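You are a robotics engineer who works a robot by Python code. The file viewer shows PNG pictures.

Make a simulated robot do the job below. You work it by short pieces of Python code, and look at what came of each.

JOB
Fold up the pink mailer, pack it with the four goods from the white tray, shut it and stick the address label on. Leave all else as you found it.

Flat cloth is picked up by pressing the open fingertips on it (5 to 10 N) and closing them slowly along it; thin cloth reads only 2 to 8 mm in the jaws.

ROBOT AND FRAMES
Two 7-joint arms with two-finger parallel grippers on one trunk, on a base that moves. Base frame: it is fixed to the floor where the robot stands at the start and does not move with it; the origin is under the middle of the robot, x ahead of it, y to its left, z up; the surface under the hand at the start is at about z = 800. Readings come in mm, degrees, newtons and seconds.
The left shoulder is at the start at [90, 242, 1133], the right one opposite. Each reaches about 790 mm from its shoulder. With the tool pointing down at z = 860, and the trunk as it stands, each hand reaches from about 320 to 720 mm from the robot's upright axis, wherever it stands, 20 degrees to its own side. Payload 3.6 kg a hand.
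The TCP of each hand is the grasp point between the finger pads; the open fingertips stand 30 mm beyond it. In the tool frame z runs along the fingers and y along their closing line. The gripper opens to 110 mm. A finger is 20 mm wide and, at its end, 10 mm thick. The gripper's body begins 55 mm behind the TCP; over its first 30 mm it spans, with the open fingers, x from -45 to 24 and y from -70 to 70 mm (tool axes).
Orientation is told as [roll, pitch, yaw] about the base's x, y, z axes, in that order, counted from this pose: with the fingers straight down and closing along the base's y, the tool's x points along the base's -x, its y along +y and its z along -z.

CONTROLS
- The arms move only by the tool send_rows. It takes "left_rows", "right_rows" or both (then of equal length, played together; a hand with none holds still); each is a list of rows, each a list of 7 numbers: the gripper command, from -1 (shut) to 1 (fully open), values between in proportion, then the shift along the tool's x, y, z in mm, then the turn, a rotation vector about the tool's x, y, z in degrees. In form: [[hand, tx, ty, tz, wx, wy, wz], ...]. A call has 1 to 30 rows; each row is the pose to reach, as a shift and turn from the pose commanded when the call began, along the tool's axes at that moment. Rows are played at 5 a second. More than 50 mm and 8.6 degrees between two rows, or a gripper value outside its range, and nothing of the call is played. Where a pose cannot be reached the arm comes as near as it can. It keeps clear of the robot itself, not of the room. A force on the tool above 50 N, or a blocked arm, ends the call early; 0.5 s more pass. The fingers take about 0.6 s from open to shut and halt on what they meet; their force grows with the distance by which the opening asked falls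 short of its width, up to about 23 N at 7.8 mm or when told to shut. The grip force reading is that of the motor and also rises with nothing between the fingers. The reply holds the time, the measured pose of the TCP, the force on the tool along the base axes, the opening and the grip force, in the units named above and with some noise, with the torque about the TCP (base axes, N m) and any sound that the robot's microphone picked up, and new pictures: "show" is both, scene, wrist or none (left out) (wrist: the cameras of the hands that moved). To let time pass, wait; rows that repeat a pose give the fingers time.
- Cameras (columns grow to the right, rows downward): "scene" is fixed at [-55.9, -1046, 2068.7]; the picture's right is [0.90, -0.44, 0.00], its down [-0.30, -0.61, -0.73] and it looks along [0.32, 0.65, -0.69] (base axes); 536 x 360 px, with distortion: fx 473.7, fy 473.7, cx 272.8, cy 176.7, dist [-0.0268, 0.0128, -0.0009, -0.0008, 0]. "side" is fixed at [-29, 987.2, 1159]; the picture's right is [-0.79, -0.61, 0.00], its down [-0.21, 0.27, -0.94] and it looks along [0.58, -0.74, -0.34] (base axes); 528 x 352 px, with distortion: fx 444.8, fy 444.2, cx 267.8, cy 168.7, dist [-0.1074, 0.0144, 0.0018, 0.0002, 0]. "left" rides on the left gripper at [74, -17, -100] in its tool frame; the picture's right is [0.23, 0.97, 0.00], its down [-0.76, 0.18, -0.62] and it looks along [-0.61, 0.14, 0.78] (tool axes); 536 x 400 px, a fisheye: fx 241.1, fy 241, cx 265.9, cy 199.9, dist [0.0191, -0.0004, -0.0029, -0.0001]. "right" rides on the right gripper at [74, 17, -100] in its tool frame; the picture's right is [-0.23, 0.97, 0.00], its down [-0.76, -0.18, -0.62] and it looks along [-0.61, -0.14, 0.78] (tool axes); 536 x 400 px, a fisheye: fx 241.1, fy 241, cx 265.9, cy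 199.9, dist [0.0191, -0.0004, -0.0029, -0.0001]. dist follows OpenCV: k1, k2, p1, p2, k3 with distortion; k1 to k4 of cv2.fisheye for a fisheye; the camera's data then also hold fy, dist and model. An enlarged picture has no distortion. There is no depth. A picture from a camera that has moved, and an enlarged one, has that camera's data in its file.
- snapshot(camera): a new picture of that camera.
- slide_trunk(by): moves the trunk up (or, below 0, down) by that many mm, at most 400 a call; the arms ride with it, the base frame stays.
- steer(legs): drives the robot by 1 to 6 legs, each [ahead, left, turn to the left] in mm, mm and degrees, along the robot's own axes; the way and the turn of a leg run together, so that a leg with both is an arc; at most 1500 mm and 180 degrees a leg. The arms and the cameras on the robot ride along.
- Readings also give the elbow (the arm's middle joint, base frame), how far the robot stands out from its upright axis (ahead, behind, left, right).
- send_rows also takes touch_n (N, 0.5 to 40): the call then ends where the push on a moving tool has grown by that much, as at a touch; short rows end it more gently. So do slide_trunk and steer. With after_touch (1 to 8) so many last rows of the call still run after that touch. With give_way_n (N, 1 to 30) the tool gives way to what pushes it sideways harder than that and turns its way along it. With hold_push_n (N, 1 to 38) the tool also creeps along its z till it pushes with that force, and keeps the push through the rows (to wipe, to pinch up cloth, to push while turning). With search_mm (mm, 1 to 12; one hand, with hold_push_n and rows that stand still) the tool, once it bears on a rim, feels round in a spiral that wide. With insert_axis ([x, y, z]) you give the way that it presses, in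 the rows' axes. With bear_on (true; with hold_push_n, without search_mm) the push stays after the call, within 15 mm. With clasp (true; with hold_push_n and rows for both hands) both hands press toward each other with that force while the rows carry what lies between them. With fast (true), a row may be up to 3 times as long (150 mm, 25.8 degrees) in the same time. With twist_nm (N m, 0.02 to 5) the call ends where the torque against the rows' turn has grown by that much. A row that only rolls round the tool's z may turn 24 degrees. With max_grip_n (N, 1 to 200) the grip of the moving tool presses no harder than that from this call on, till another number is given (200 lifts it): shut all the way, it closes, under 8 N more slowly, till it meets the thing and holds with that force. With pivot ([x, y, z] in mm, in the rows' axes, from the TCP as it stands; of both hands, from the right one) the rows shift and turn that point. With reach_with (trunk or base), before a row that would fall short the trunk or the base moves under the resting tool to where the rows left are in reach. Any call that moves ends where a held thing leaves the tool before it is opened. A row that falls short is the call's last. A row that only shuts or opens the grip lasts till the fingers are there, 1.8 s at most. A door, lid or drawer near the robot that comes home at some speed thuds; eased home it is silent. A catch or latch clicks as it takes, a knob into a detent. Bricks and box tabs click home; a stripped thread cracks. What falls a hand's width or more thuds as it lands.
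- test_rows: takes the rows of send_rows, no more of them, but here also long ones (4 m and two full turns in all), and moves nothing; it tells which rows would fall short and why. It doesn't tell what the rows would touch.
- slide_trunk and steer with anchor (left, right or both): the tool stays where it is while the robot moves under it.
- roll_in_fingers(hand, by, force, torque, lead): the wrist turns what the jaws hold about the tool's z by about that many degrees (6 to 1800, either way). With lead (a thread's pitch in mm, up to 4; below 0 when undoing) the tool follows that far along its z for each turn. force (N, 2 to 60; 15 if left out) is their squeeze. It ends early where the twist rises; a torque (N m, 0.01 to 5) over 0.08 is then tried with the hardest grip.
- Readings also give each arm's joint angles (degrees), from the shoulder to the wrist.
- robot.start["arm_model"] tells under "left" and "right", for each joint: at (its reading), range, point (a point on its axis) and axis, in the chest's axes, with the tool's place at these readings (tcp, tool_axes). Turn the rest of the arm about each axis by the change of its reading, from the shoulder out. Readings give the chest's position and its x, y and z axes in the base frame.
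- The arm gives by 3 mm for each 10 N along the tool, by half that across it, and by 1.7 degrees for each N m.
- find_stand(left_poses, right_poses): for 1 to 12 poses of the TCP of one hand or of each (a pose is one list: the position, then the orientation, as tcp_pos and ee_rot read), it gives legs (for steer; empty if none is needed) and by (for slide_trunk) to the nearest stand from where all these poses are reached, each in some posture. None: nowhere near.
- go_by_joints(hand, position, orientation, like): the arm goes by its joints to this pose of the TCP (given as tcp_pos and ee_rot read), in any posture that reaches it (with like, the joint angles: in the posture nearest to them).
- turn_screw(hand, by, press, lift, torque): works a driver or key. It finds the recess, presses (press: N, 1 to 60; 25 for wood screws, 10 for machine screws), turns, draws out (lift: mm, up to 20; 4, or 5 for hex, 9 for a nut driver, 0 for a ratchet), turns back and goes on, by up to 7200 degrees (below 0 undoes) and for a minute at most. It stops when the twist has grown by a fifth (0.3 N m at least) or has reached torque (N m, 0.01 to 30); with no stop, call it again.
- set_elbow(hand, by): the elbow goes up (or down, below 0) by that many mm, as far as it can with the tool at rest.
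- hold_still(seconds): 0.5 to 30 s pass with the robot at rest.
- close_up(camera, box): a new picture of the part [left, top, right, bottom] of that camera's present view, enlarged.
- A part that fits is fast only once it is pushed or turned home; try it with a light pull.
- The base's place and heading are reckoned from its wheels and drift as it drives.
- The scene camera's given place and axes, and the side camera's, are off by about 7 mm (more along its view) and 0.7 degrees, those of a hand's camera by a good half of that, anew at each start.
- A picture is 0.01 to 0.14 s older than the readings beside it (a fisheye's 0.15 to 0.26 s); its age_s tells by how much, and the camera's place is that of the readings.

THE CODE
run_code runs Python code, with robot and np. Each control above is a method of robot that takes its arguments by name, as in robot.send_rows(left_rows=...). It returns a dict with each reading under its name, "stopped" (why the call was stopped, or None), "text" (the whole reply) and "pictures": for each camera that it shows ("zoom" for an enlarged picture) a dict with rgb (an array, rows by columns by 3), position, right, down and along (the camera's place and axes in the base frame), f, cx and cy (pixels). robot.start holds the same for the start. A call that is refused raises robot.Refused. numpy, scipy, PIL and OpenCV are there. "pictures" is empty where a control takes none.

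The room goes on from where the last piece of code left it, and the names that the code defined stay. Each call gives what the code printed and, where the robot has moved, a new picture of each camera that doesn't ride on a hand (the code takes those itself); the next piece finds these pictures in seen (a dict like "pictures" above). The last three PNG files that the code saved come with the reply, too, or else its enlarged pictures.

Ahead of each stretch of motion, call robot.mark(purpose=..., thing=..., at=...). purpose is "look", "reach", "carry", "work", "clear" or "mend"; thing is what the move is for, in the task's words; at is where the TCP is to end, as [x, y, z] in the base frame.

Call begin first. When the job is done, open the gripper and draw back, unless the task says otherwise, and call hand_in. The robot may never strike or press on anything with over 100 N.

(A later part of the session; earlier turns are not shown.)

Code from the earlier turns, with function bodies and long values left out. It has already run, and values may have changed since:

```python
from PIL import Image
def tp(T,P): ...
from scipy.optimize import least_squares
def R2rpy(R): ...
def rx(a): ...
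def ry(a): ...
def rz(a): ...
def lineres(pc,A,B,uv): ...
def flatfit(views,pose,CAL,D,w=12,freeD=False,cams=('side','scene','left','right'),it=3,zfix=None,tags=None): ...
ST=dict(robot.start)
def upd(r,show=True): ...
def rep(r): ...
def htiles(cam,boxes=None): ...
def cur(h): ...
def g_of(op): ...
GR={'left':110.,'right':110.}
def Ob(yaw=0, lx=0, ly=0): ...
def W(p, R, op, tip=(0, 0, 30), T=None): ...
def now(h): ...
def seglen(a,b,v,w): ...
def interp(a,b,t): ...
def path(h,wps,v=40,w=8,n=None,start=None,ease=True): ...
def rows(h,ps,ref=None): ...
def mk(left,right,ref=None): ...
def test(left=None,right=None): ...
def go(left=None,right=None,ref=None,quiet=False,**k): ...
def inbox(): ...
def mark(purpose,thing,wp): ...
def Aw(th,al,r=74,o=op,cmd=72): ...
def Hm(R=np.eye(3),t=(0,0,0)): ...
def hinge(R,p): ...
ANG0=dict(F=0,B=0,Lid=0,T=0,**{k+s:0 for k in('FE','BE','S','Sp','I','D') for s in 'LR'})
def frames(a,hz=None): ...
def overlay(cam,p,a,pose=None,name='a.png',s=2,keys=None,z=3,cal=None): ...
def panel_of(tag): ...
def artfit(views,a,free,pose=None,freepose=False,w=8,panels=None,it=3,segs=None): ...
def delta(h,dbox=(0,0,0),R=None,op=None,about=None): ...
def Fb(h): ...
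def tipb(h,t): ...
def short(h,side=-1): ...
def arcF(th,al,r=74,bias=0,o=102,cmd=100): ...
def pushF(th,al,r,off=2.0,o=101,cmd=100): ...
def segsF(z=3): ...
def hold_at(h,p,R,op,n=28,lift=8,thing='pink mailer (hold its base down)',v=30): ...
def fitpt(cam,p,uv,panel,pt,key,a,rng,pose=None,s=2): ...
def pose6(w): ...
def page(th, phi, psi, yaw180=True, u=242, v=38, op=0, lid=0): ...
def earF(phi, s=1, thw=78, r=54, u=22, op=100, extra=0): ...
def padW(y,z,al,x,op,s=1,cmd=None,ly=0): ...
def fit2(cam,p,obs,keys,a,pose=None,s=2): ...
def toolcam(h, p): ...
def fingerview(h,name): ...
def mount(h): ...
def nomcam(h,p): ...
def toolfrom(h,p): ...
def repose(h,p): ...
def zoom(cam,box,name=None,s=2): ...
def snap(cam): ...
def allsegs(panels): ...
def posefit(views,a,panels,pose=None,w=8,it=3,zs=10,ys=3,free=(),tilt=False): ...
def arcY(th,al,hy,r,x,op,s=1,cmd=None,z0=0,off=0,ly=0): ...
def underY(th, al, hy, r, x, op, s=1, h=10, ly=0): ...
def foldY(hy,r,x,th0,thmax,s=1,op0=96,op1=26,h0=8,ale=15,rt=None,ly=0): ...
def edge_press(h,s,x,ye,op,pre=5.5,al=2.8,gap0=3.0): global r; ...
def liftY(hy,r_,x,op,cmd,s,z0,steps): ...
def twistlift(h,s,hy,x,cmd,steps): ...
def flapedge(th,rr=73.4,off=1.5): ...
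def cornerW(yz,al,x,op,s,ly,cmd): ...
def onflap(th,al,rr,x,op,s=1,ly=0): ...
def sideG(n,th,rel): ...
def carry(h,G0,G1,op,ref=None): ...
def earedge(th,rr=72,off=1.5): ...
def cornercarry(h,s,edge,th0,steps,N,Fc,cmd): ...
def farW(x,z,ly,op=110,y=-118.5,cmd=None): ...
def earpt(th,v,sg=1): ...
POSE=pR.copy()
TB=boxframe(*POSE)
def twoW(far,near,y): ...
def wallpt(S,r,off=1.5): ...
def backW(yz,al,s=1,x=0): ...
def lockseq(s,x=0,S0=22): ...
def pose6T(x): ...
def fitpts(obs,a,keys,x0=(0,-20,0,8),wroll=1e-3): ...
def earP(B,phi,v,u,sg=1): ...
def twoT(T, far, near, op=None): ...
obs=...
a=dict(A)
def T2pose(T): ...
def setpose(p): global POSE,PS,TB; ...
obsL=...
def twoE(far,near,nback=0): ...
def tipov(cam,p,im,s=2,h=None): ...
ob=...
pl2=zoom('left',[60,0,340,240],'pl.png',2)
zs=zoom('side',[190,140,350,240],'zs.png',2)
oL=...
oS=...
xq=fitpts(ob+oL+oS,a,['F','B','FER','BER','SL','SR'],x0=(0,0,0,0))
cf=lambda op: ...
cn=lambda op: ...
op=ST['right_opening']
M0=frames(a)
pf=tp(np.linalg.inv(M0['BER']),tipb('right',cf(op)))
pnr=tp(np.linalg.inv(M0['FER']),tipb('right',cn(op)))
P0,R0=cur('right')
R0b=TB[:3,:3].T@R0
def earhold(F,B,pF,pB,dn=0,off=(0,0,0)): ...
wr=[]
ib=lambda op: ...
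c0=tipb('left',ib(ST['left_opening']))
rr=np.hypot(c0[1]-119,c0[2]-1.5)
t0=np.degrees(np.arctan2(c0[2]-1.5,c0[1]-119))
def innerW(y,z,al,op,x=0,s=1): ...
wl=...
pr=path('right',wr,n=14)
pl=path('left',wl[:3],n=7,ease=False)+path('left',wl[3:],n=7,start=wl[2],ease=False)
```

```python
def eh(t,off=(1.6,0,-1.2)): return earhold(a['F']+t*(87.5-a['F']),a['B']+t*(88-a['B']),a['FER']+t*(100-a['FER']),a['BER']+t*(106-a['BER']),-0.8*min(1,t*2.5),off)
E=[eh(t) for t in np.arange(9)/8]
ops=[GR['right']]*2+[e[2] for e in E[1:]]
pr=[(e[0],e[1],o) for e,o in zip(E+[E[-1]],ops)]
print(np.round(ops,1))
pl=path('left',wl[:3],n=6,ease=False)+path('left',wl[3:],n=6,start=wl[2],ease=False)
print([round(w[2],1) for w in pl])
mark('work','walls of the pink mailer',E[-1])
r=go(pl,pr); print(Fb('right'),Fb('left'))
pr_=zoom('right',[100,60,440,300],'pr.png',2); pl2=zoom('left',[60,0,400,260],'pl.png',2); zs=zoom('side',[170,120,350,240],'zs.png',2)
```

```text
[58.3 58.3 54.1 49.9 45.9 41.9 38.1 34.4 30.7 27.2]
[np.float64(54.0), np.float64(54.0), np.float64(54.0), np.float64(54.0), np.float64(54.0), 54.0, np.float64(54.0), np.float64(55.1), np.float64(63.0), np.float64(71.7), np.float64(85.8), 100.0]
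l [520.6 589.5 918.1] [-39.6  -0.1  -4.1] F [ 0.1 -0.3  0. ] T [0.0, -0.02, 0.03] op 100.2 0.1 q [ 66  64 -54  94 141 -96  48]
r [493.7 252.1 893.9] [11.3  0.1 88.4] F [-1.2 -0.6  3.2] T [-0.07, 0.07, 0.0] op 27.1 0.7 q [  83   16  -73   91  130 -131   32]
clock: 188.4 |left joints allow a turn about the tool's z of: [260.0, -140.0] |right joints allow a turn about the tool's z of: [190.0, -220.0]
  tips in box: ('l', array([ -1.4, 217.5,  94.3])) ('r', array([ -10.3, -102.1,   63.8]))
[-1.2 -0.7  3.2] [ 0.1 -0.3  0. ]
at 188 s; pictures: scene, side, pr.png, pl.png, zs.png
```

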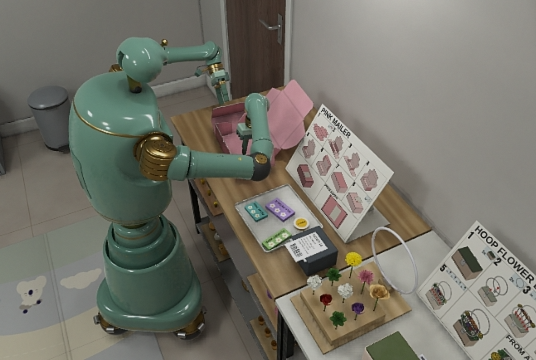

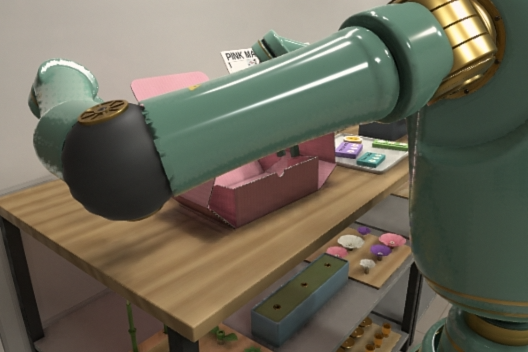

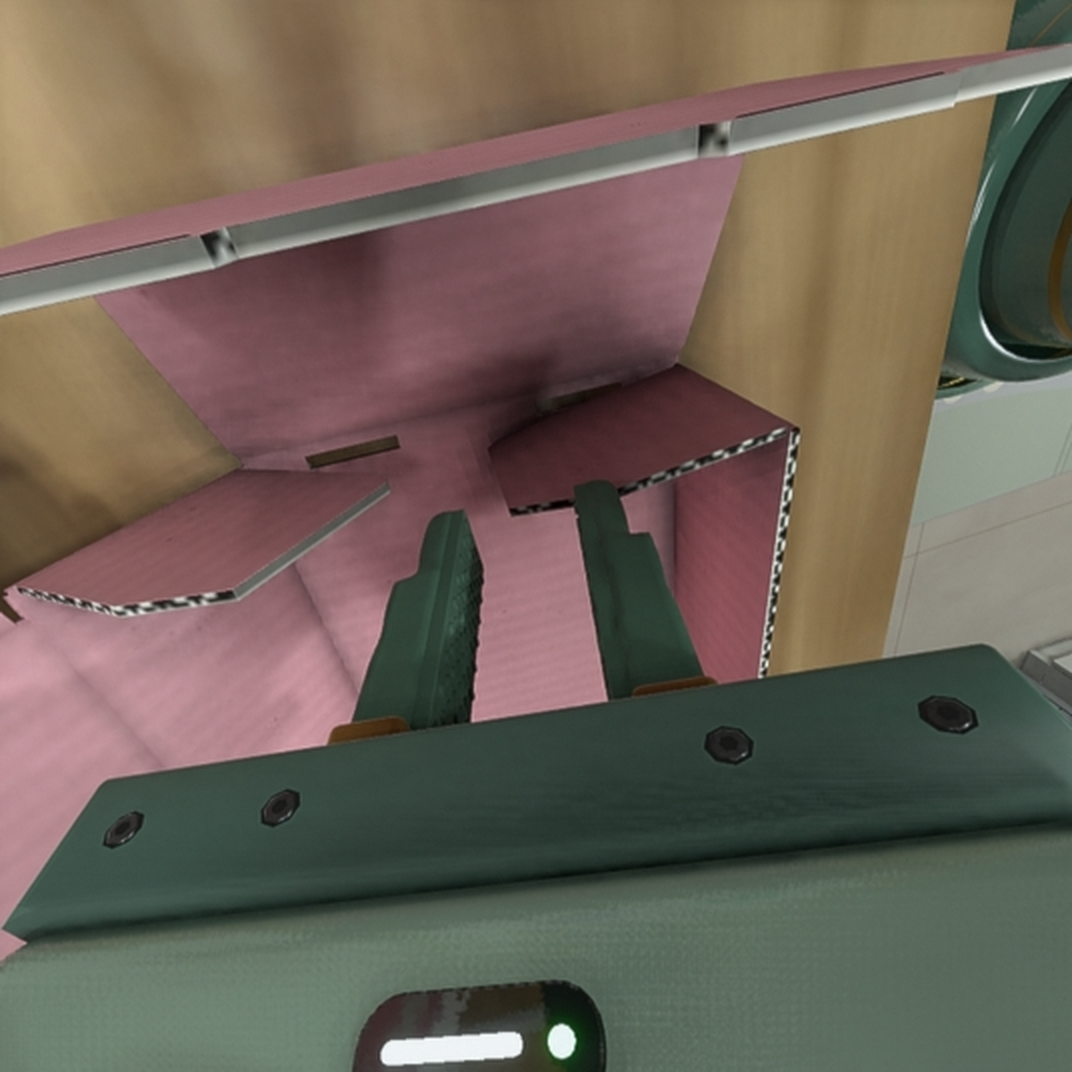

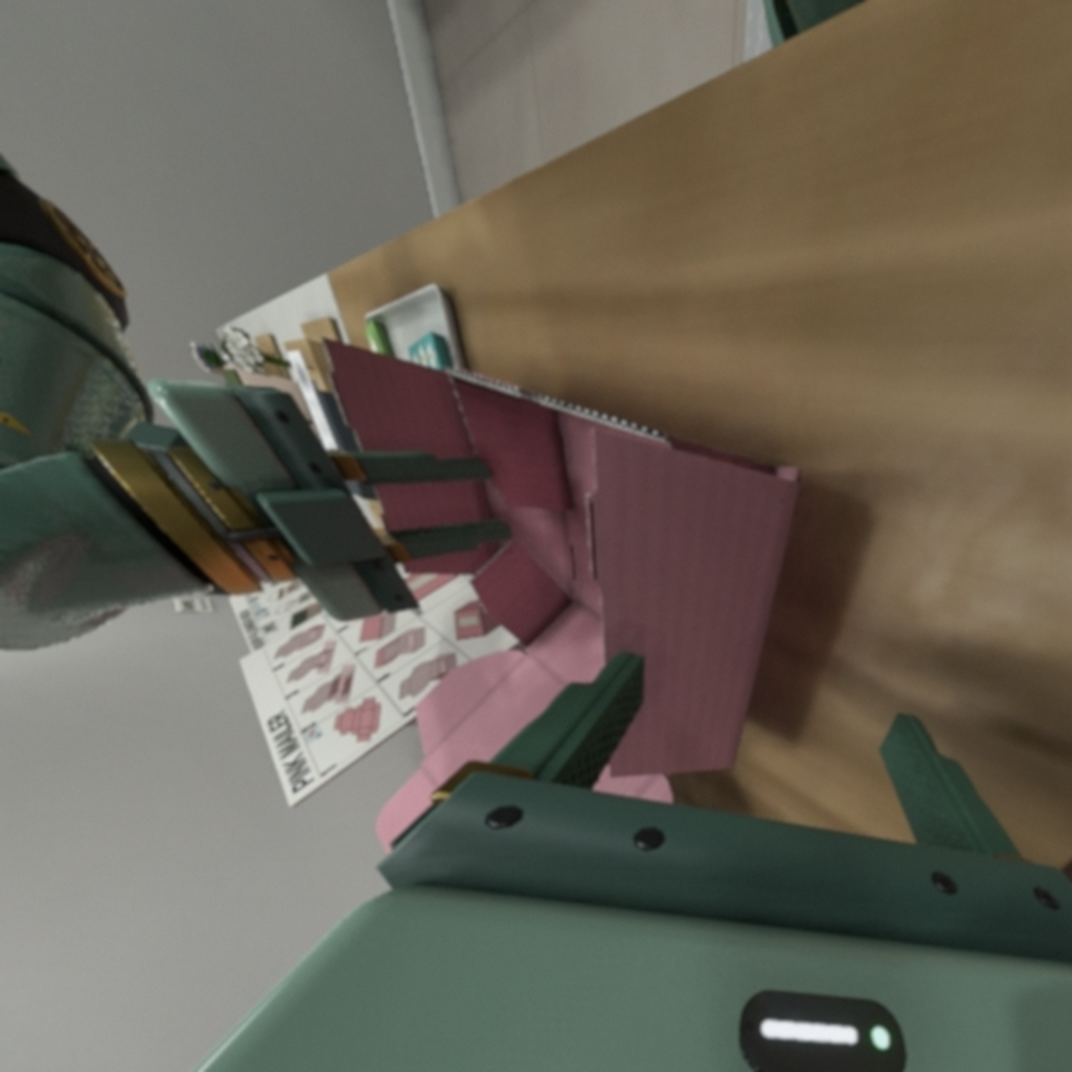

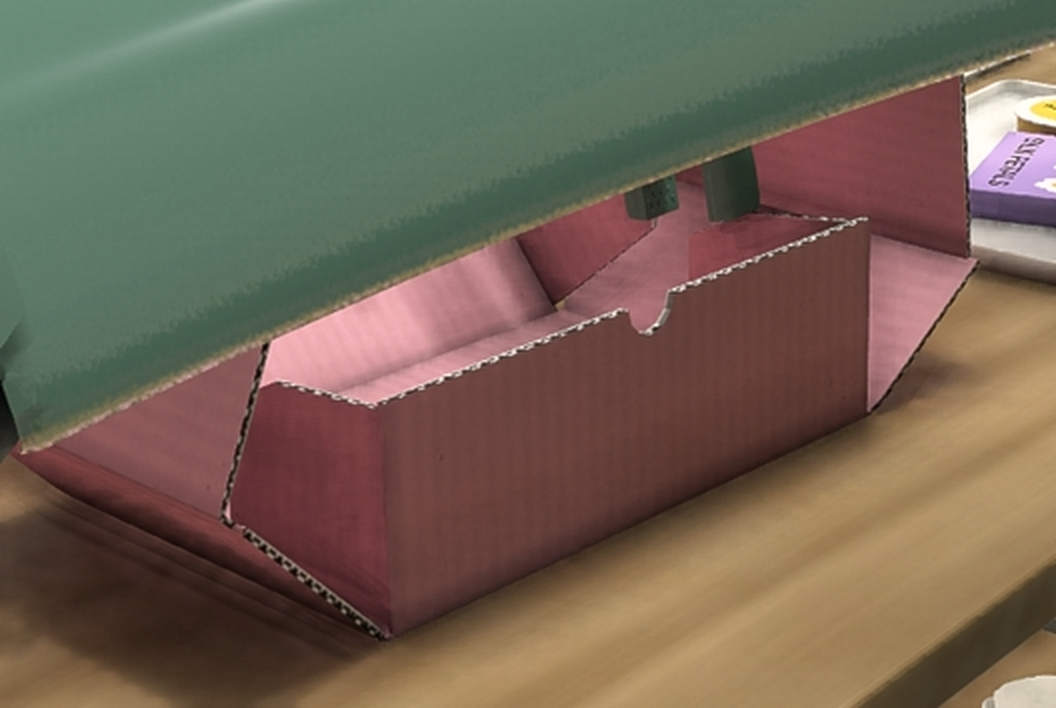

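```python
ob=[('right',pr_,2,'F',(-150,-116.8,1.5),(796,430)),('right',pr_,2,'B',(150,-116.8,1.5),(12,590)),
('right',pr_,2,'base',(54.5,-115.1,3),(306,457)),('right',pr_,2,'base',(25.5,-115.1,3),(398,436)),
('right',pr_,2,'FER',(-132.5,-188.3,1.5),(511,513)),('right',pr_,2,'BER',(145,-163,1.5),(121,611)),('right',pr_,2,'BER',(132.5,-188.3,1.5),(236,596)),('right',pr_,2,'base',(76,-118,3),(241,467)),('right',pr_,2,'base',(-76,-118,3),(679,364))]
oS=[('side',zs,2,'base',(-76.5,118,0),(388,637)),('side',zs,2,'F',(-150,116.8,1.5),(378,405)),('side',zs,2,'F',(-150,-116.8,1.5),(867,220)),('side',zs,2,'base',(-76.5,-118,0),(871,412)),('side',zs,2,'SR',(-77.6,-194,1.5),(976,262)),('side',zs,2,'SL',(-77.6,194,1.5),(240,530))]
oL=[('left',pl2,2,'IL',(-73.4,200,0),(799,481)),('left',pl2,2,'IL',(-70.4,273.4,0),(597,427)),('left',pl2,2,'IL',(73.4,200,0),(733,768)),('left',pl2,2,'IL',(70.4,273.4,0),(611,774))]
a.update(F=88,B=48,FER=100,BER=95,SL=37)
xq=fitpts(ob+oS+oL,a,['F','B','FER','BER','SL','SR','IL'],x0=(0,0,0,0),wroll=10)
setpose(T2pose(pose6T(np.r_[xq[:3],0]))); print(POSE); a.update(zip(['F','B','FER','BER','SL','SR','IL'],xq[4:]))
im=overlay('right',pr_,a,None,None,2,keys=['F','B','FER','BER','SR'],z=1.5); Image.fromarray(tipov('right',pr_,im)).save('a.png')
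overlay('left',pl2,a,None,'b.png',2,keys=['F','B','Lid','T','DR','DL','BEL','IL'],z=1.5)
zc=zoom('scene',[200,60,400,200]); overlay('scene',zc,a,None,'c.png',2,keys=['F','B','Lid','T','DR','DL','BEL','BER'],z=1.5)
```

```text
[-2.4  0.2 -0.9  0.1] {'F': 91.9, 'B': 49.1, 'FER': 100.2, 'BER': 88.0, 'SL': 41.3, 'SR': 36.3, 'IL': 39.4} res [0.6 0.9 1.4 1.5 0.6 0.3 0.2 1.  1.2 2.5 0.3 1.1 3.6 0.8 6.1 1.  1.9 1.8 0.3]
[502.9 353.7  -4.9 800.7]
at 188 s; pictures: a.png, b.png, c.png
```

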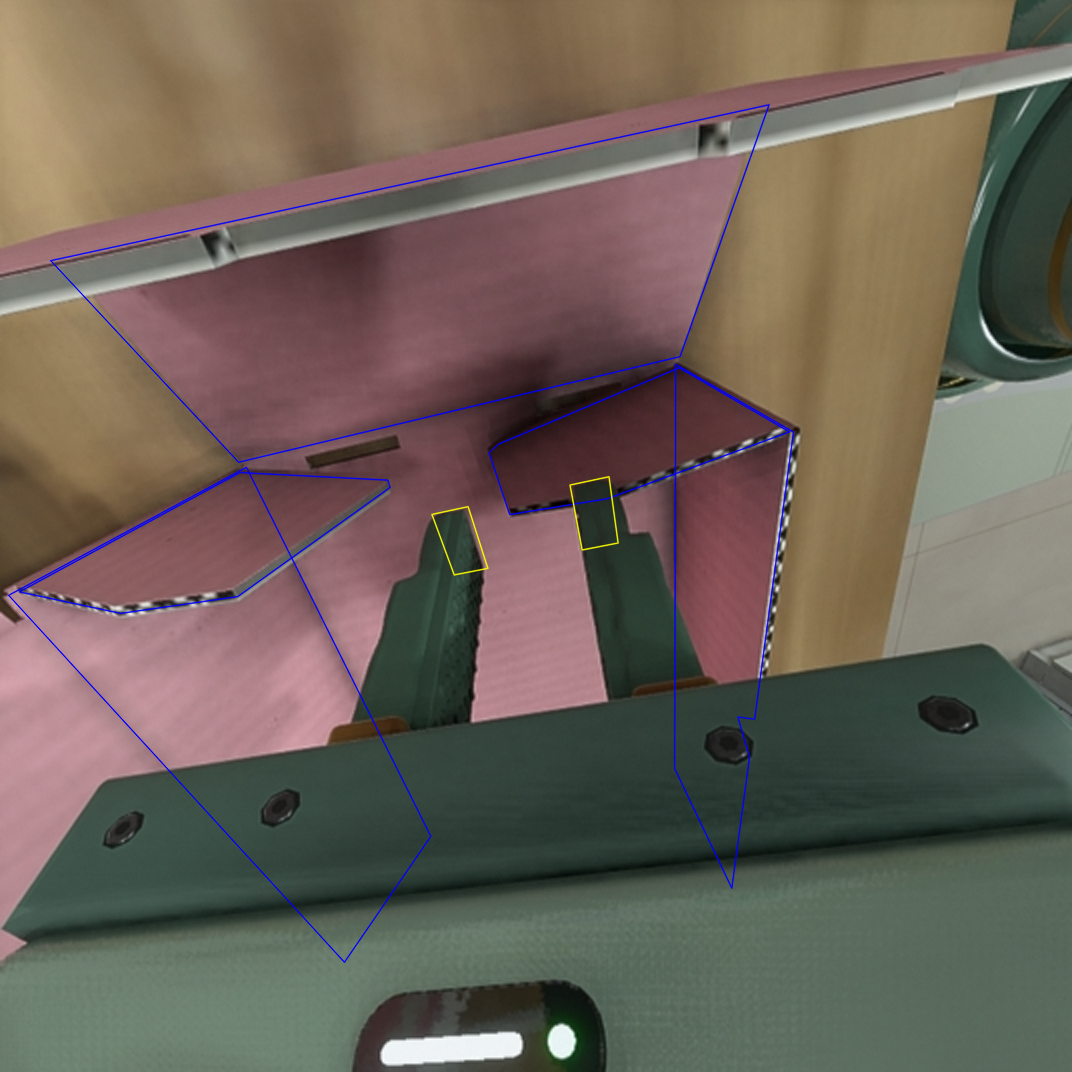

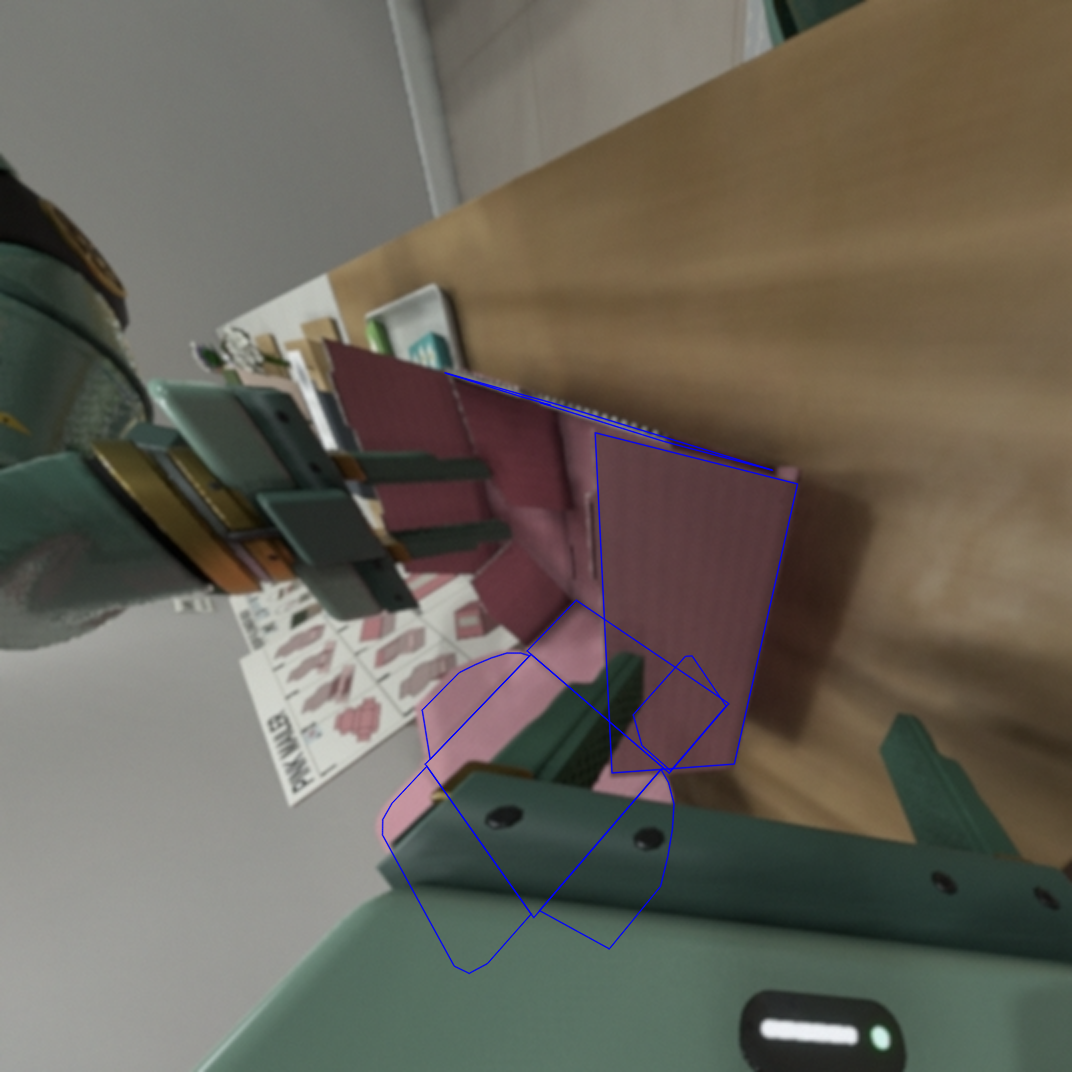

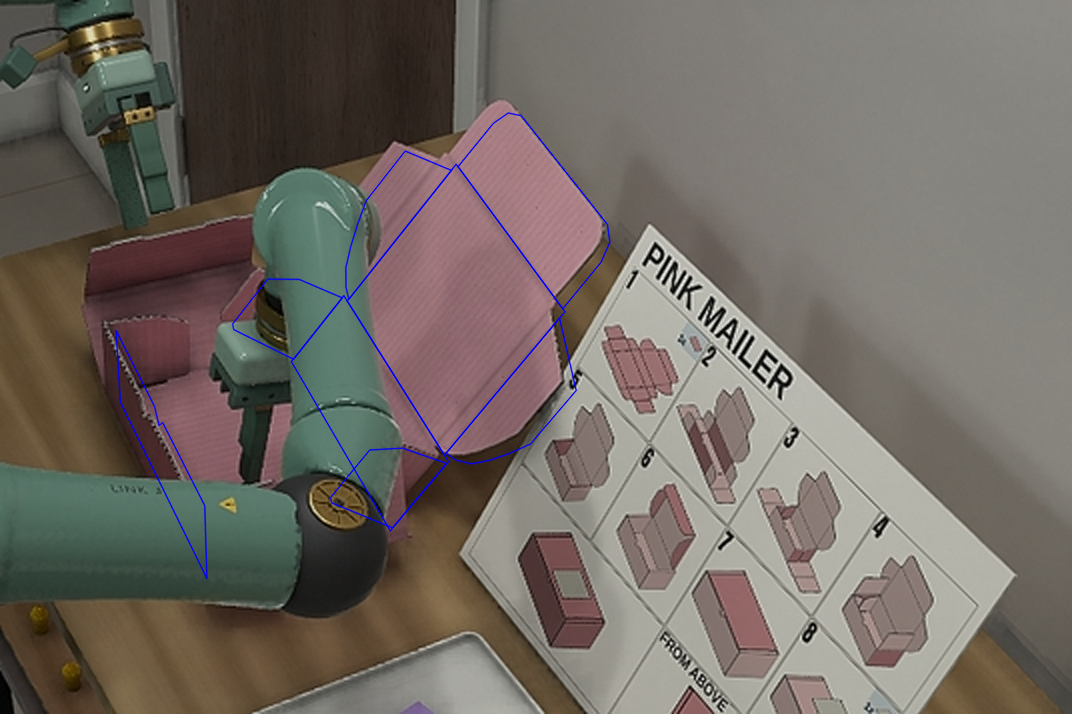

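```python
B0=a['B']; Bf=88.5
def GB(B): b=dict(ANG0); b['B']=B; return frames(b)['B']
def earGrip(B,op,back=0,y=116.8):
    G=GB(B)@np.linalg.inv(GB(Bf)); R=G[:3,:3]@Ob(0,0,-12)
    return W(tp(G,(26,y,56)),R,op,(0,0,30+back))
pre=earGrip(B0,42,42)
wl=[W((25,205,150),Ob(0,-24,10),70),W((85,140,152),Ob(0,-6,23),46),pre]
pl=path('left',wl,v=42,w=8); print(len(pl))
test(pl+[earGrip(B0,42)]+[earGrip(b,0) for b in(58,68,78,88)])
mark('mend','back wall of the mailer',pre)
r=go(pl); print(Fb('right'),Fb('left'))
pl2=zoom('left',[120,60,420,300]); im=overlay('left',pl2,a,None,None,2,keys=['B','BEL','IL','FEL','base'],z=1.5); Image.fromarray(tipov('left',pl2,im)).save('b.png')
```

```text
8
TEST left hand would fall short: row 7, 8 (row 7: the arm is stretched; short by 10.0 mm and 2.0 degrees; another posture of the arm reaches the last pose; with reach_with the robot looks for a place from which the rows are in reach)
l [615.9 480.1 965.9] [-4.3 24.8 -4.9] F [ 0.5 -0.4 -0.6] T [-0.03, 0.0, -0.02] op 43.5 0.1 q [ 103   15  -89   41  162 -147   84]
r [494.1 252.1 893.9] [11.2  0.1 88.2] F [-1.1 -0.3  2.8] T [-0.03, 0.09, 0.0] op 27.1 0.7 q [  83   16  -73   91  130 -131   32]
clock: 190.5 |left hand out of reach, approached as far as the arm can: row 7 (row 7: the arm is stretched; short by 11.0 mm and 2.0 degrees) |left joints allow a turn about the tool's z of: [250.0, -100.0]
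  tips in box: ('l', array([ 89.1, 133.4, 138. ])) ('r', array([  -5.9, -102.3,   63.8]))
[-1.1 -0.4  2.8] [ 0.5 -0.4 -0.6]
at 191 s; pictures: scene, side, b.png
```

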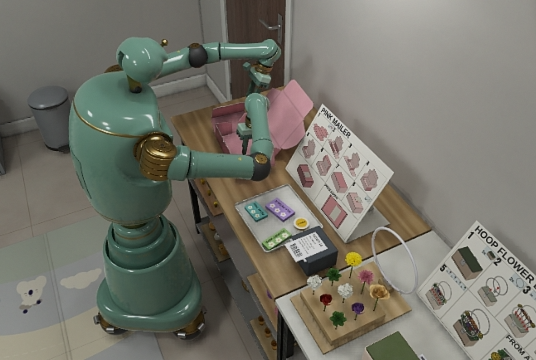

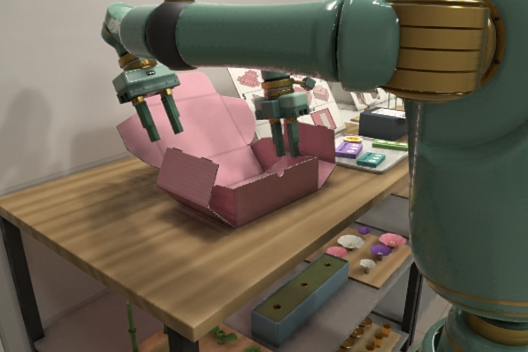

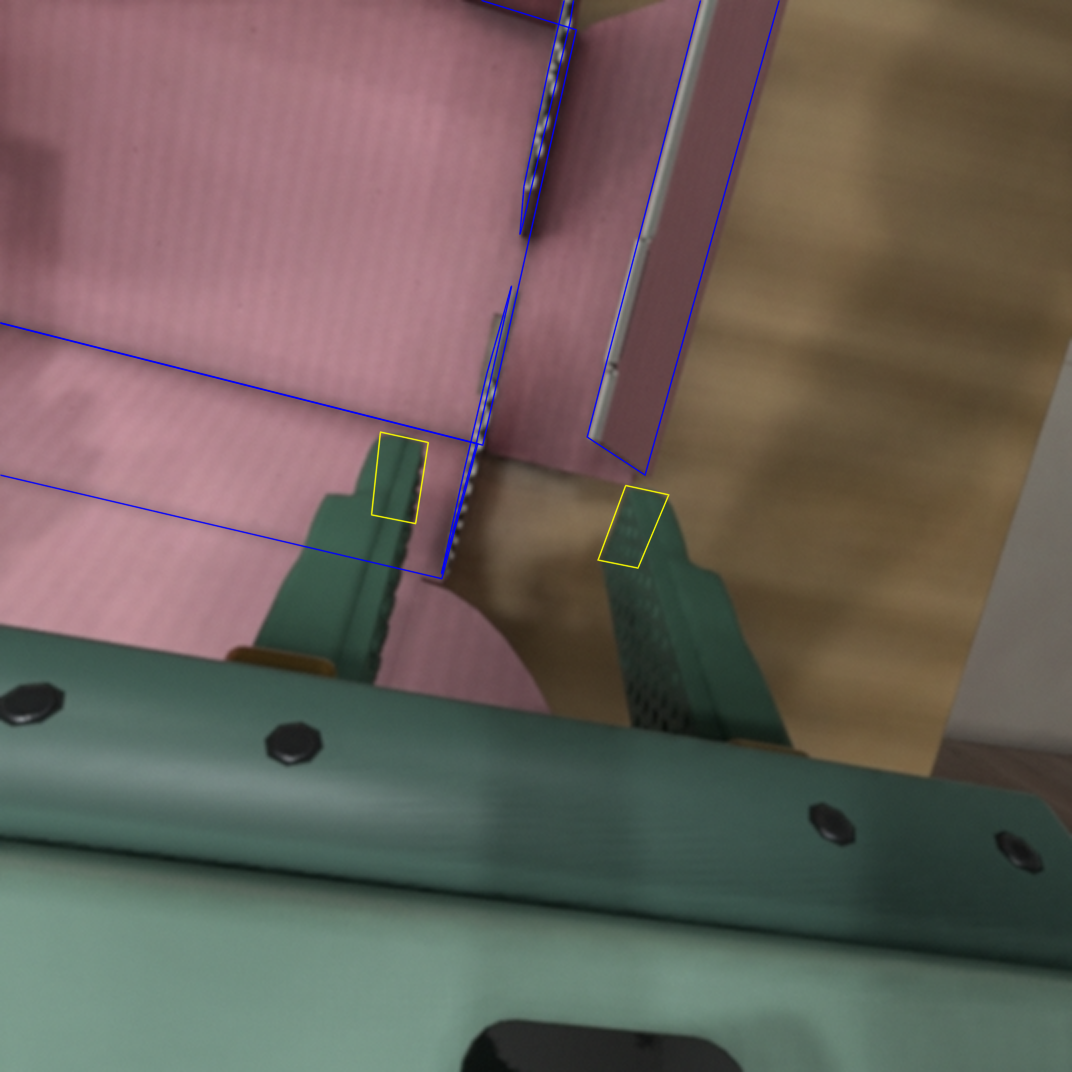

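```python
def earGrip(B,op,back=0,y=117.3):
    G=GB(B)@np.linalg.inv(GB(Bf)); R=G[:3,:3]@Ob(0,0,-18)
    return W(tp(G,(28,y,57.5)),R,op,(0,0,30+back))
print(tp(frames(a)['IL'],(0,276.4,1.5)))
pl=path('left',[earGrip(B0,40,34),earGrip(B0,26,0)],v=20,w=5)
t=test(pl+[earGrip(b,0) for b in(52,58,68,78,88)])
if 'every row' in t['text']:
    mark('mend','back wall of the mailer',pl[-1])
    pl+= [earGrip(B0,12),earGrip(B0,0),earGrip(B0,0)]
    r=go(pl); print(Fb('right'),Fb('left'))
    pl2=zoom('left',[120,60,420,300]); im=overlay('left',pl2,a,None,None,2,keys=['B','BEL','IL','FEL','base'],z=1.5); Image.fromarray(tipov('left',pl2,im)).save('b.png')
```

```text
[  0.  145.  126.2]
TEST every row is in reach
l [596.1 462.7 903.1] [ 0.4 21.1 -4.9] F [1.3 1.6 1.5] T [0.11, -0.02, 0.06] op 2.0 23.0 q [  93   18  -82   56  143 -137   86]
r [494.2 252.2 893.9] [11.2  0.1 88.2] F [-0.6 -1.2  2. ] T [-0.02, 0.04, 0.02] op 27.0 0.6 q [  83   16  -73   91  130 -131   32]
clock: 193.0 |left joints allow a turn about the tool's z of: [270.0, -110.0]
  tips in box: ('l', array([ 72.7, 116.8,  74.4])) ('r', array([  -5.8, -102.2,   63.8]))
[-0.5 -1.2  2. ] [1.2 1.7 1.5]
at 193 s; pictures: scene, side, b.png
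```

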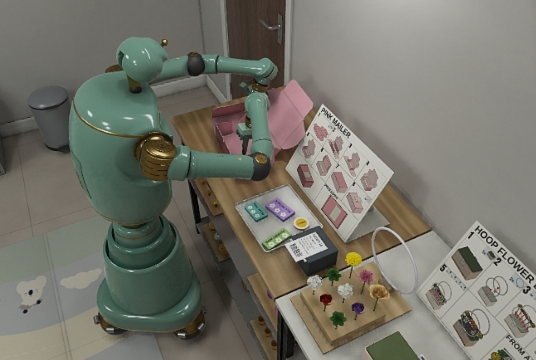

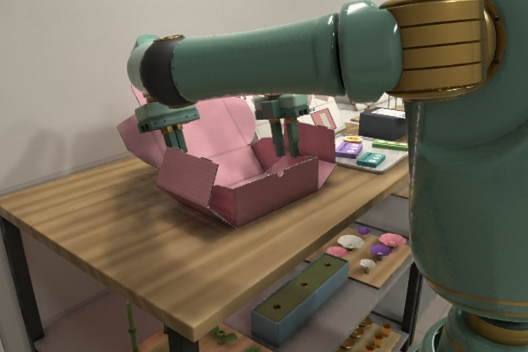

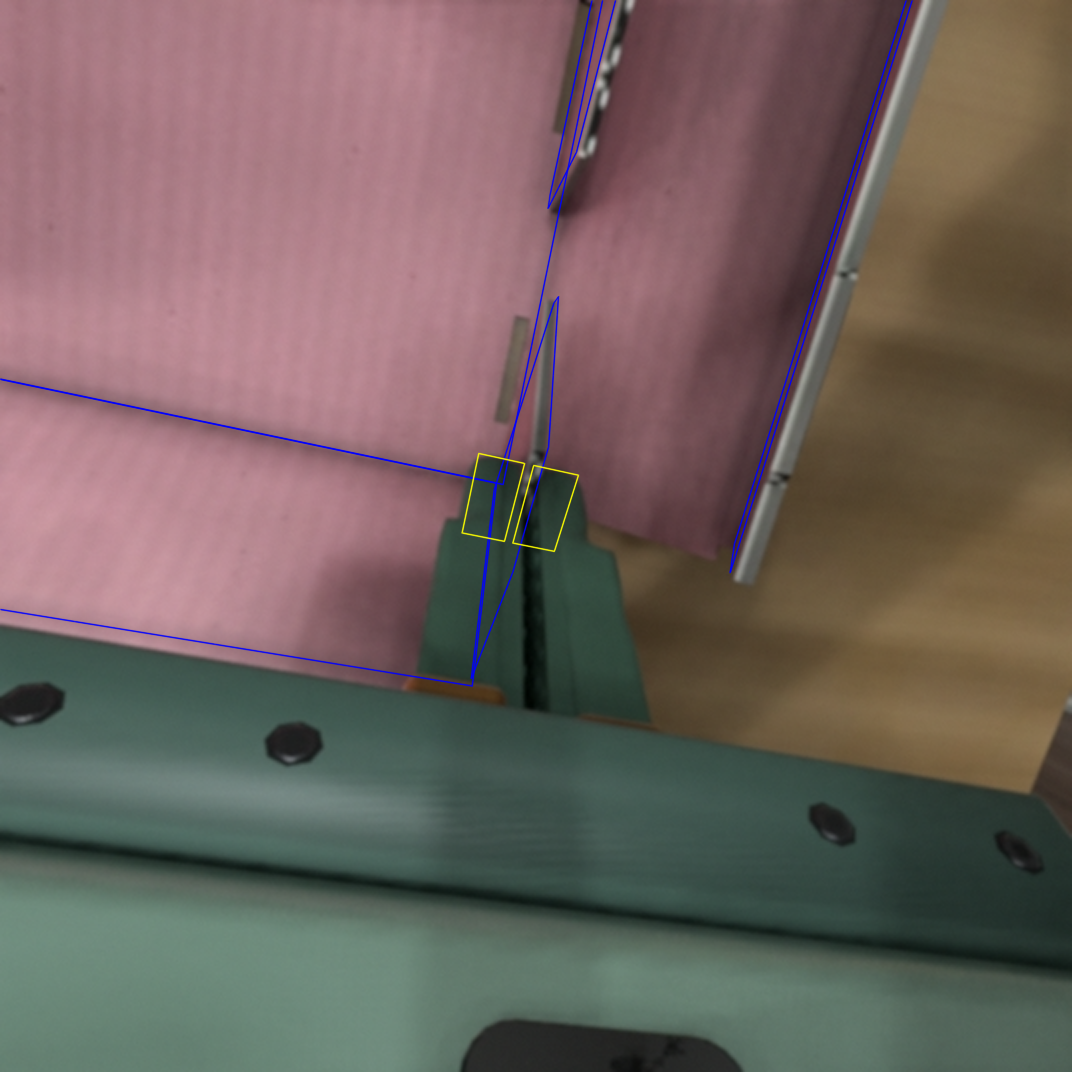

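```python
def carryB(h,B0,B1,n):
    P,R=cur(h); out=[]; sp=np.ones(n); sp[0]=sp[-1]=.5
    for u in np.cumsum(sp)/sp.sum():
        G=TB@GB(B0+u*(B1-B0))@np.linalg.inv(GB(B0))@np.linalg.inv(TB); out.append((tp(G,P),G[:3,:3]@R,0.))
    return out
pl=carryB('left',B0,88.5,11)
wr=[W((-14,-106,76),Ob(90,0,7),31),W((-12,-114,91),Ob(90,0,0),58),W((-10,-117,91),Ob(90,0,0),79)]
pr=path('right',wr,n=11)
test(pl,pr)
mark('mend','back wall of the mailer',pl[-1])
r=go(pl,pr); print(Fb('right'),Fb('left'))
a.update(B=88.5,F=74,FER=87)
pr_=zoom('right',[100,60,440,300]); im=overlay('right',pr_,a,None,None,2,keys=['F','B','FER','BER','SR'],z=1.5); Image.fromarray(tipov('right',pr_,im)).save('a.png')
pl2=zoom('left',[120,60,420,300]); im=overlay('left',pl2,a,None,None,2,keys=['B','BEL','IL','FEL','base'],z=1.5); Image.fromarray(tipov('left',pl2,im)).save('b.png')
zs=zoom('side',[150,110,350,240],'zs.png',2)
```

```text
TEST every row is in reach
l [529.5 468.3 885. ] [  0.2 -18.6  -5. ] F [-0.1 -1.9  3. ] T [0.03, -0.02, -0.03] op 2.0 23.1 q [  78   44  -74  116   91 -107   98]
r [483.  237.6 920.1] [-0.1 -0.2 85.1] F [ 0.4 -0.7  0.1] T [0.01, -0.01, 0.01] op 79.0 0.2 q [  84   22  -73  105  123 -130   42]
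clock: 195.7 |left joints allow a turn about the tool's z of: [260.0, -70.0] |right joints allow a turn about the tool's z of: [190.0, -230.0]
  tips in box: ('l', array([ 26.2, 116.6,  55.9])) ('r', array([  -9.8, -117.3,   89.4]))
[ 0.5 -0.7  0.1] [ 0.1 -1.9  3. ]
at 196 s; pictures: scene, side, a.png, b.png, zs.png
```

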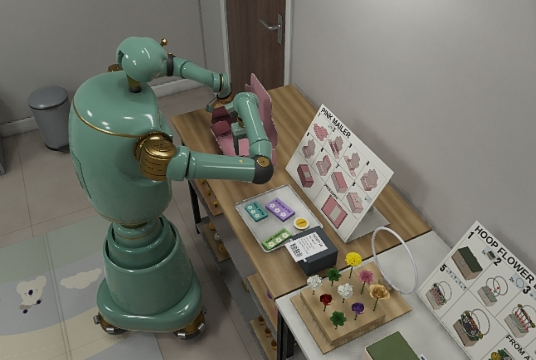

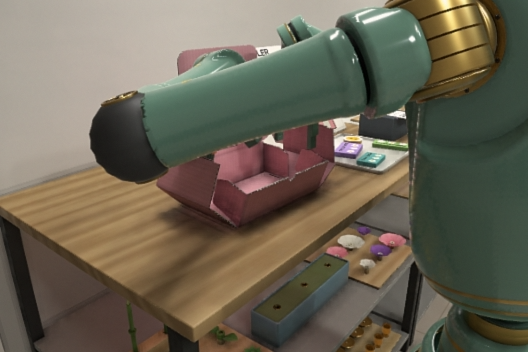

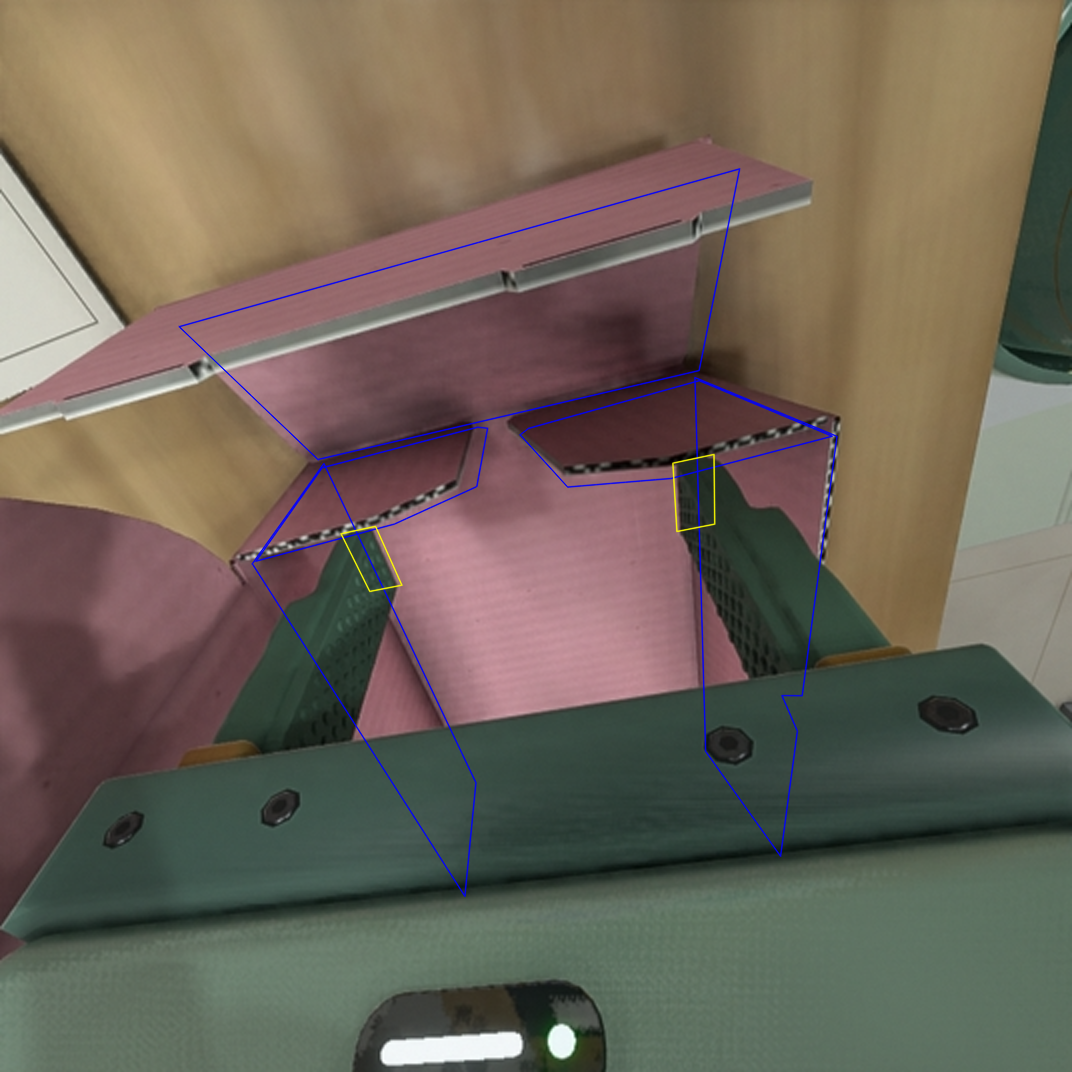

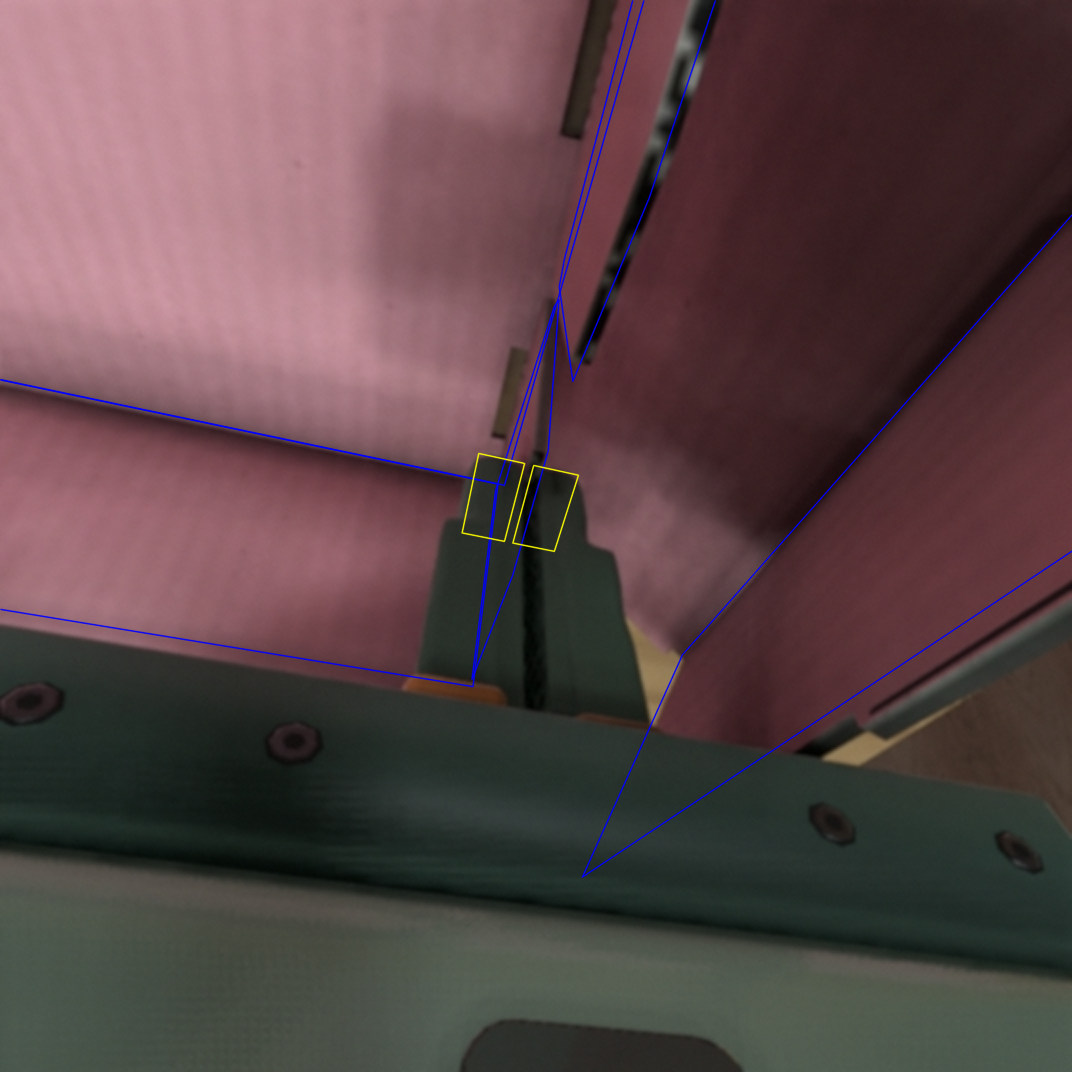

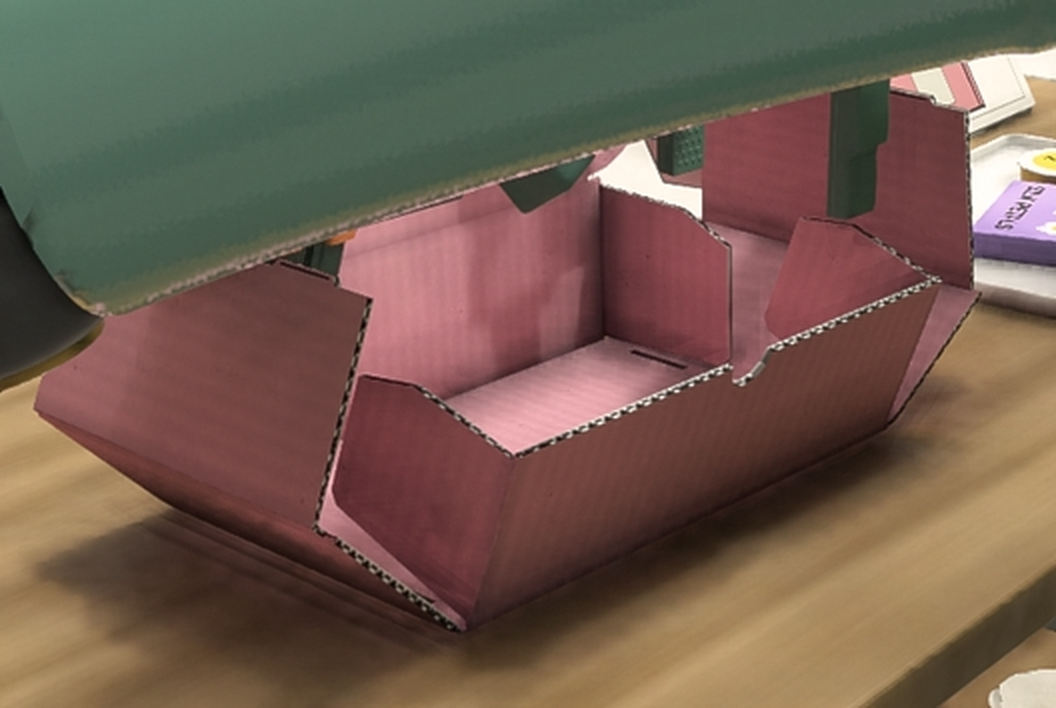

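```python
ob=[('right',pr_,2,'F',(-150,-116.8,1.5),(836,419)),('right',pr_,2,'B',(150,-116.8,1.5),(233,562)),
('right',pr_,2,'FER',(-132.5,-188.3,1.5),(565,470)),('right',pr_,2,'FER',(-145,-163,1.5),(668,464)),('right',pr_,2,'BER',(145,-163,1.5),(374,520)),('right',pr_,2,'BER',(132.5,-188.3,1.5),(457,483)),('right',pr_,2,'base',(76,-118,3),(311,464)),('right',pr_,2,'base',(-76,-118,3),(693,371))]
oS=[('side',zs,2,'base',(-76.5,118,0),(466,629)),('side',zs,2,'F',(-150,116.8,1.5),(515,455)),('side',zs,2,'F',(-150,-116.8,1.5),(936,281)),('side',zs,2,'base',(-76.5,-118,0),(886,427)),('side',zs,2,'SR',(-77.6,-194,1.5),(979,293)),('side',zs,2,'SL',(-77.6,194,1.5),(335,541)),('side',zs,2,'B',(150,-116.3,3),(600,186)),('side',zs,2,'base',(74.5,-115,3),(604,336))]
oL=[('left',pl2,2,'base',(54.5,110.7,3),(492,434)),('left',pl2,2,'base',(25.5,110.7,3),(511,348)),('left',pl2,2,'base',(-25.5,110.7,3),(561,133))]
xq=fitpts(ob+oS+oL,a,['F','B','FER','BER','SL','SR'],x0=(0,0,0,0),wroll=10)
fitpts(ob,a,['F','B','FER','BER'],x0=(0,0,0,0),wroll=10)
setpose(T2pose(pose6T(np.r_[xq[:3],0]))); print(POSE); a.update(zip(['F','B','FER','BER','SL','SR'],xq[4:]))
im=overlay('right',pr_,a,None,None,2,keys=['F','B','FER','BER','SR'],z=1.5); Image.fromarray(tipov('right',pr_,im)).save('a.png')
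print(earP(a['F'],a['FER'],46.7,69,-1),earP(a['B'],a['BER'],46.7,69,1)); inbox()
```

```text
[ 1.6 -1.6  1.1  0.2] {'F': 71.5, 'B': 87.3, 'FER': 84.2, 'BER': 86.6, 'SL': 45.1, 'SR': 36.4} res [0.9 1.3 0.7 0.5 0.6 0.4 0.7 3.1 3.6 1.  1.3 4.1 0.3 0.3 1.2 3.5 0.9 1.2 1.6]
[ 1.1 -2.   0.8  0. ] {'F': 72.1, 'B': 86.4, 'FER': 84.4, 'BER': 86.5} res [1.1 0.7 0.4 0.6 0.6 0.2 1.8 2.2]
[504.3 352.   -3.9 800.7]
[ -53.8 -121.    81.7] [  32.7 -119.1   72.6]
  tips in box: ('l', array([ 26.8, 117.7,  55.9])) ('r', array([ -13.5, -115.5,   89.4]))
at 196 s; pictures: a.png
```

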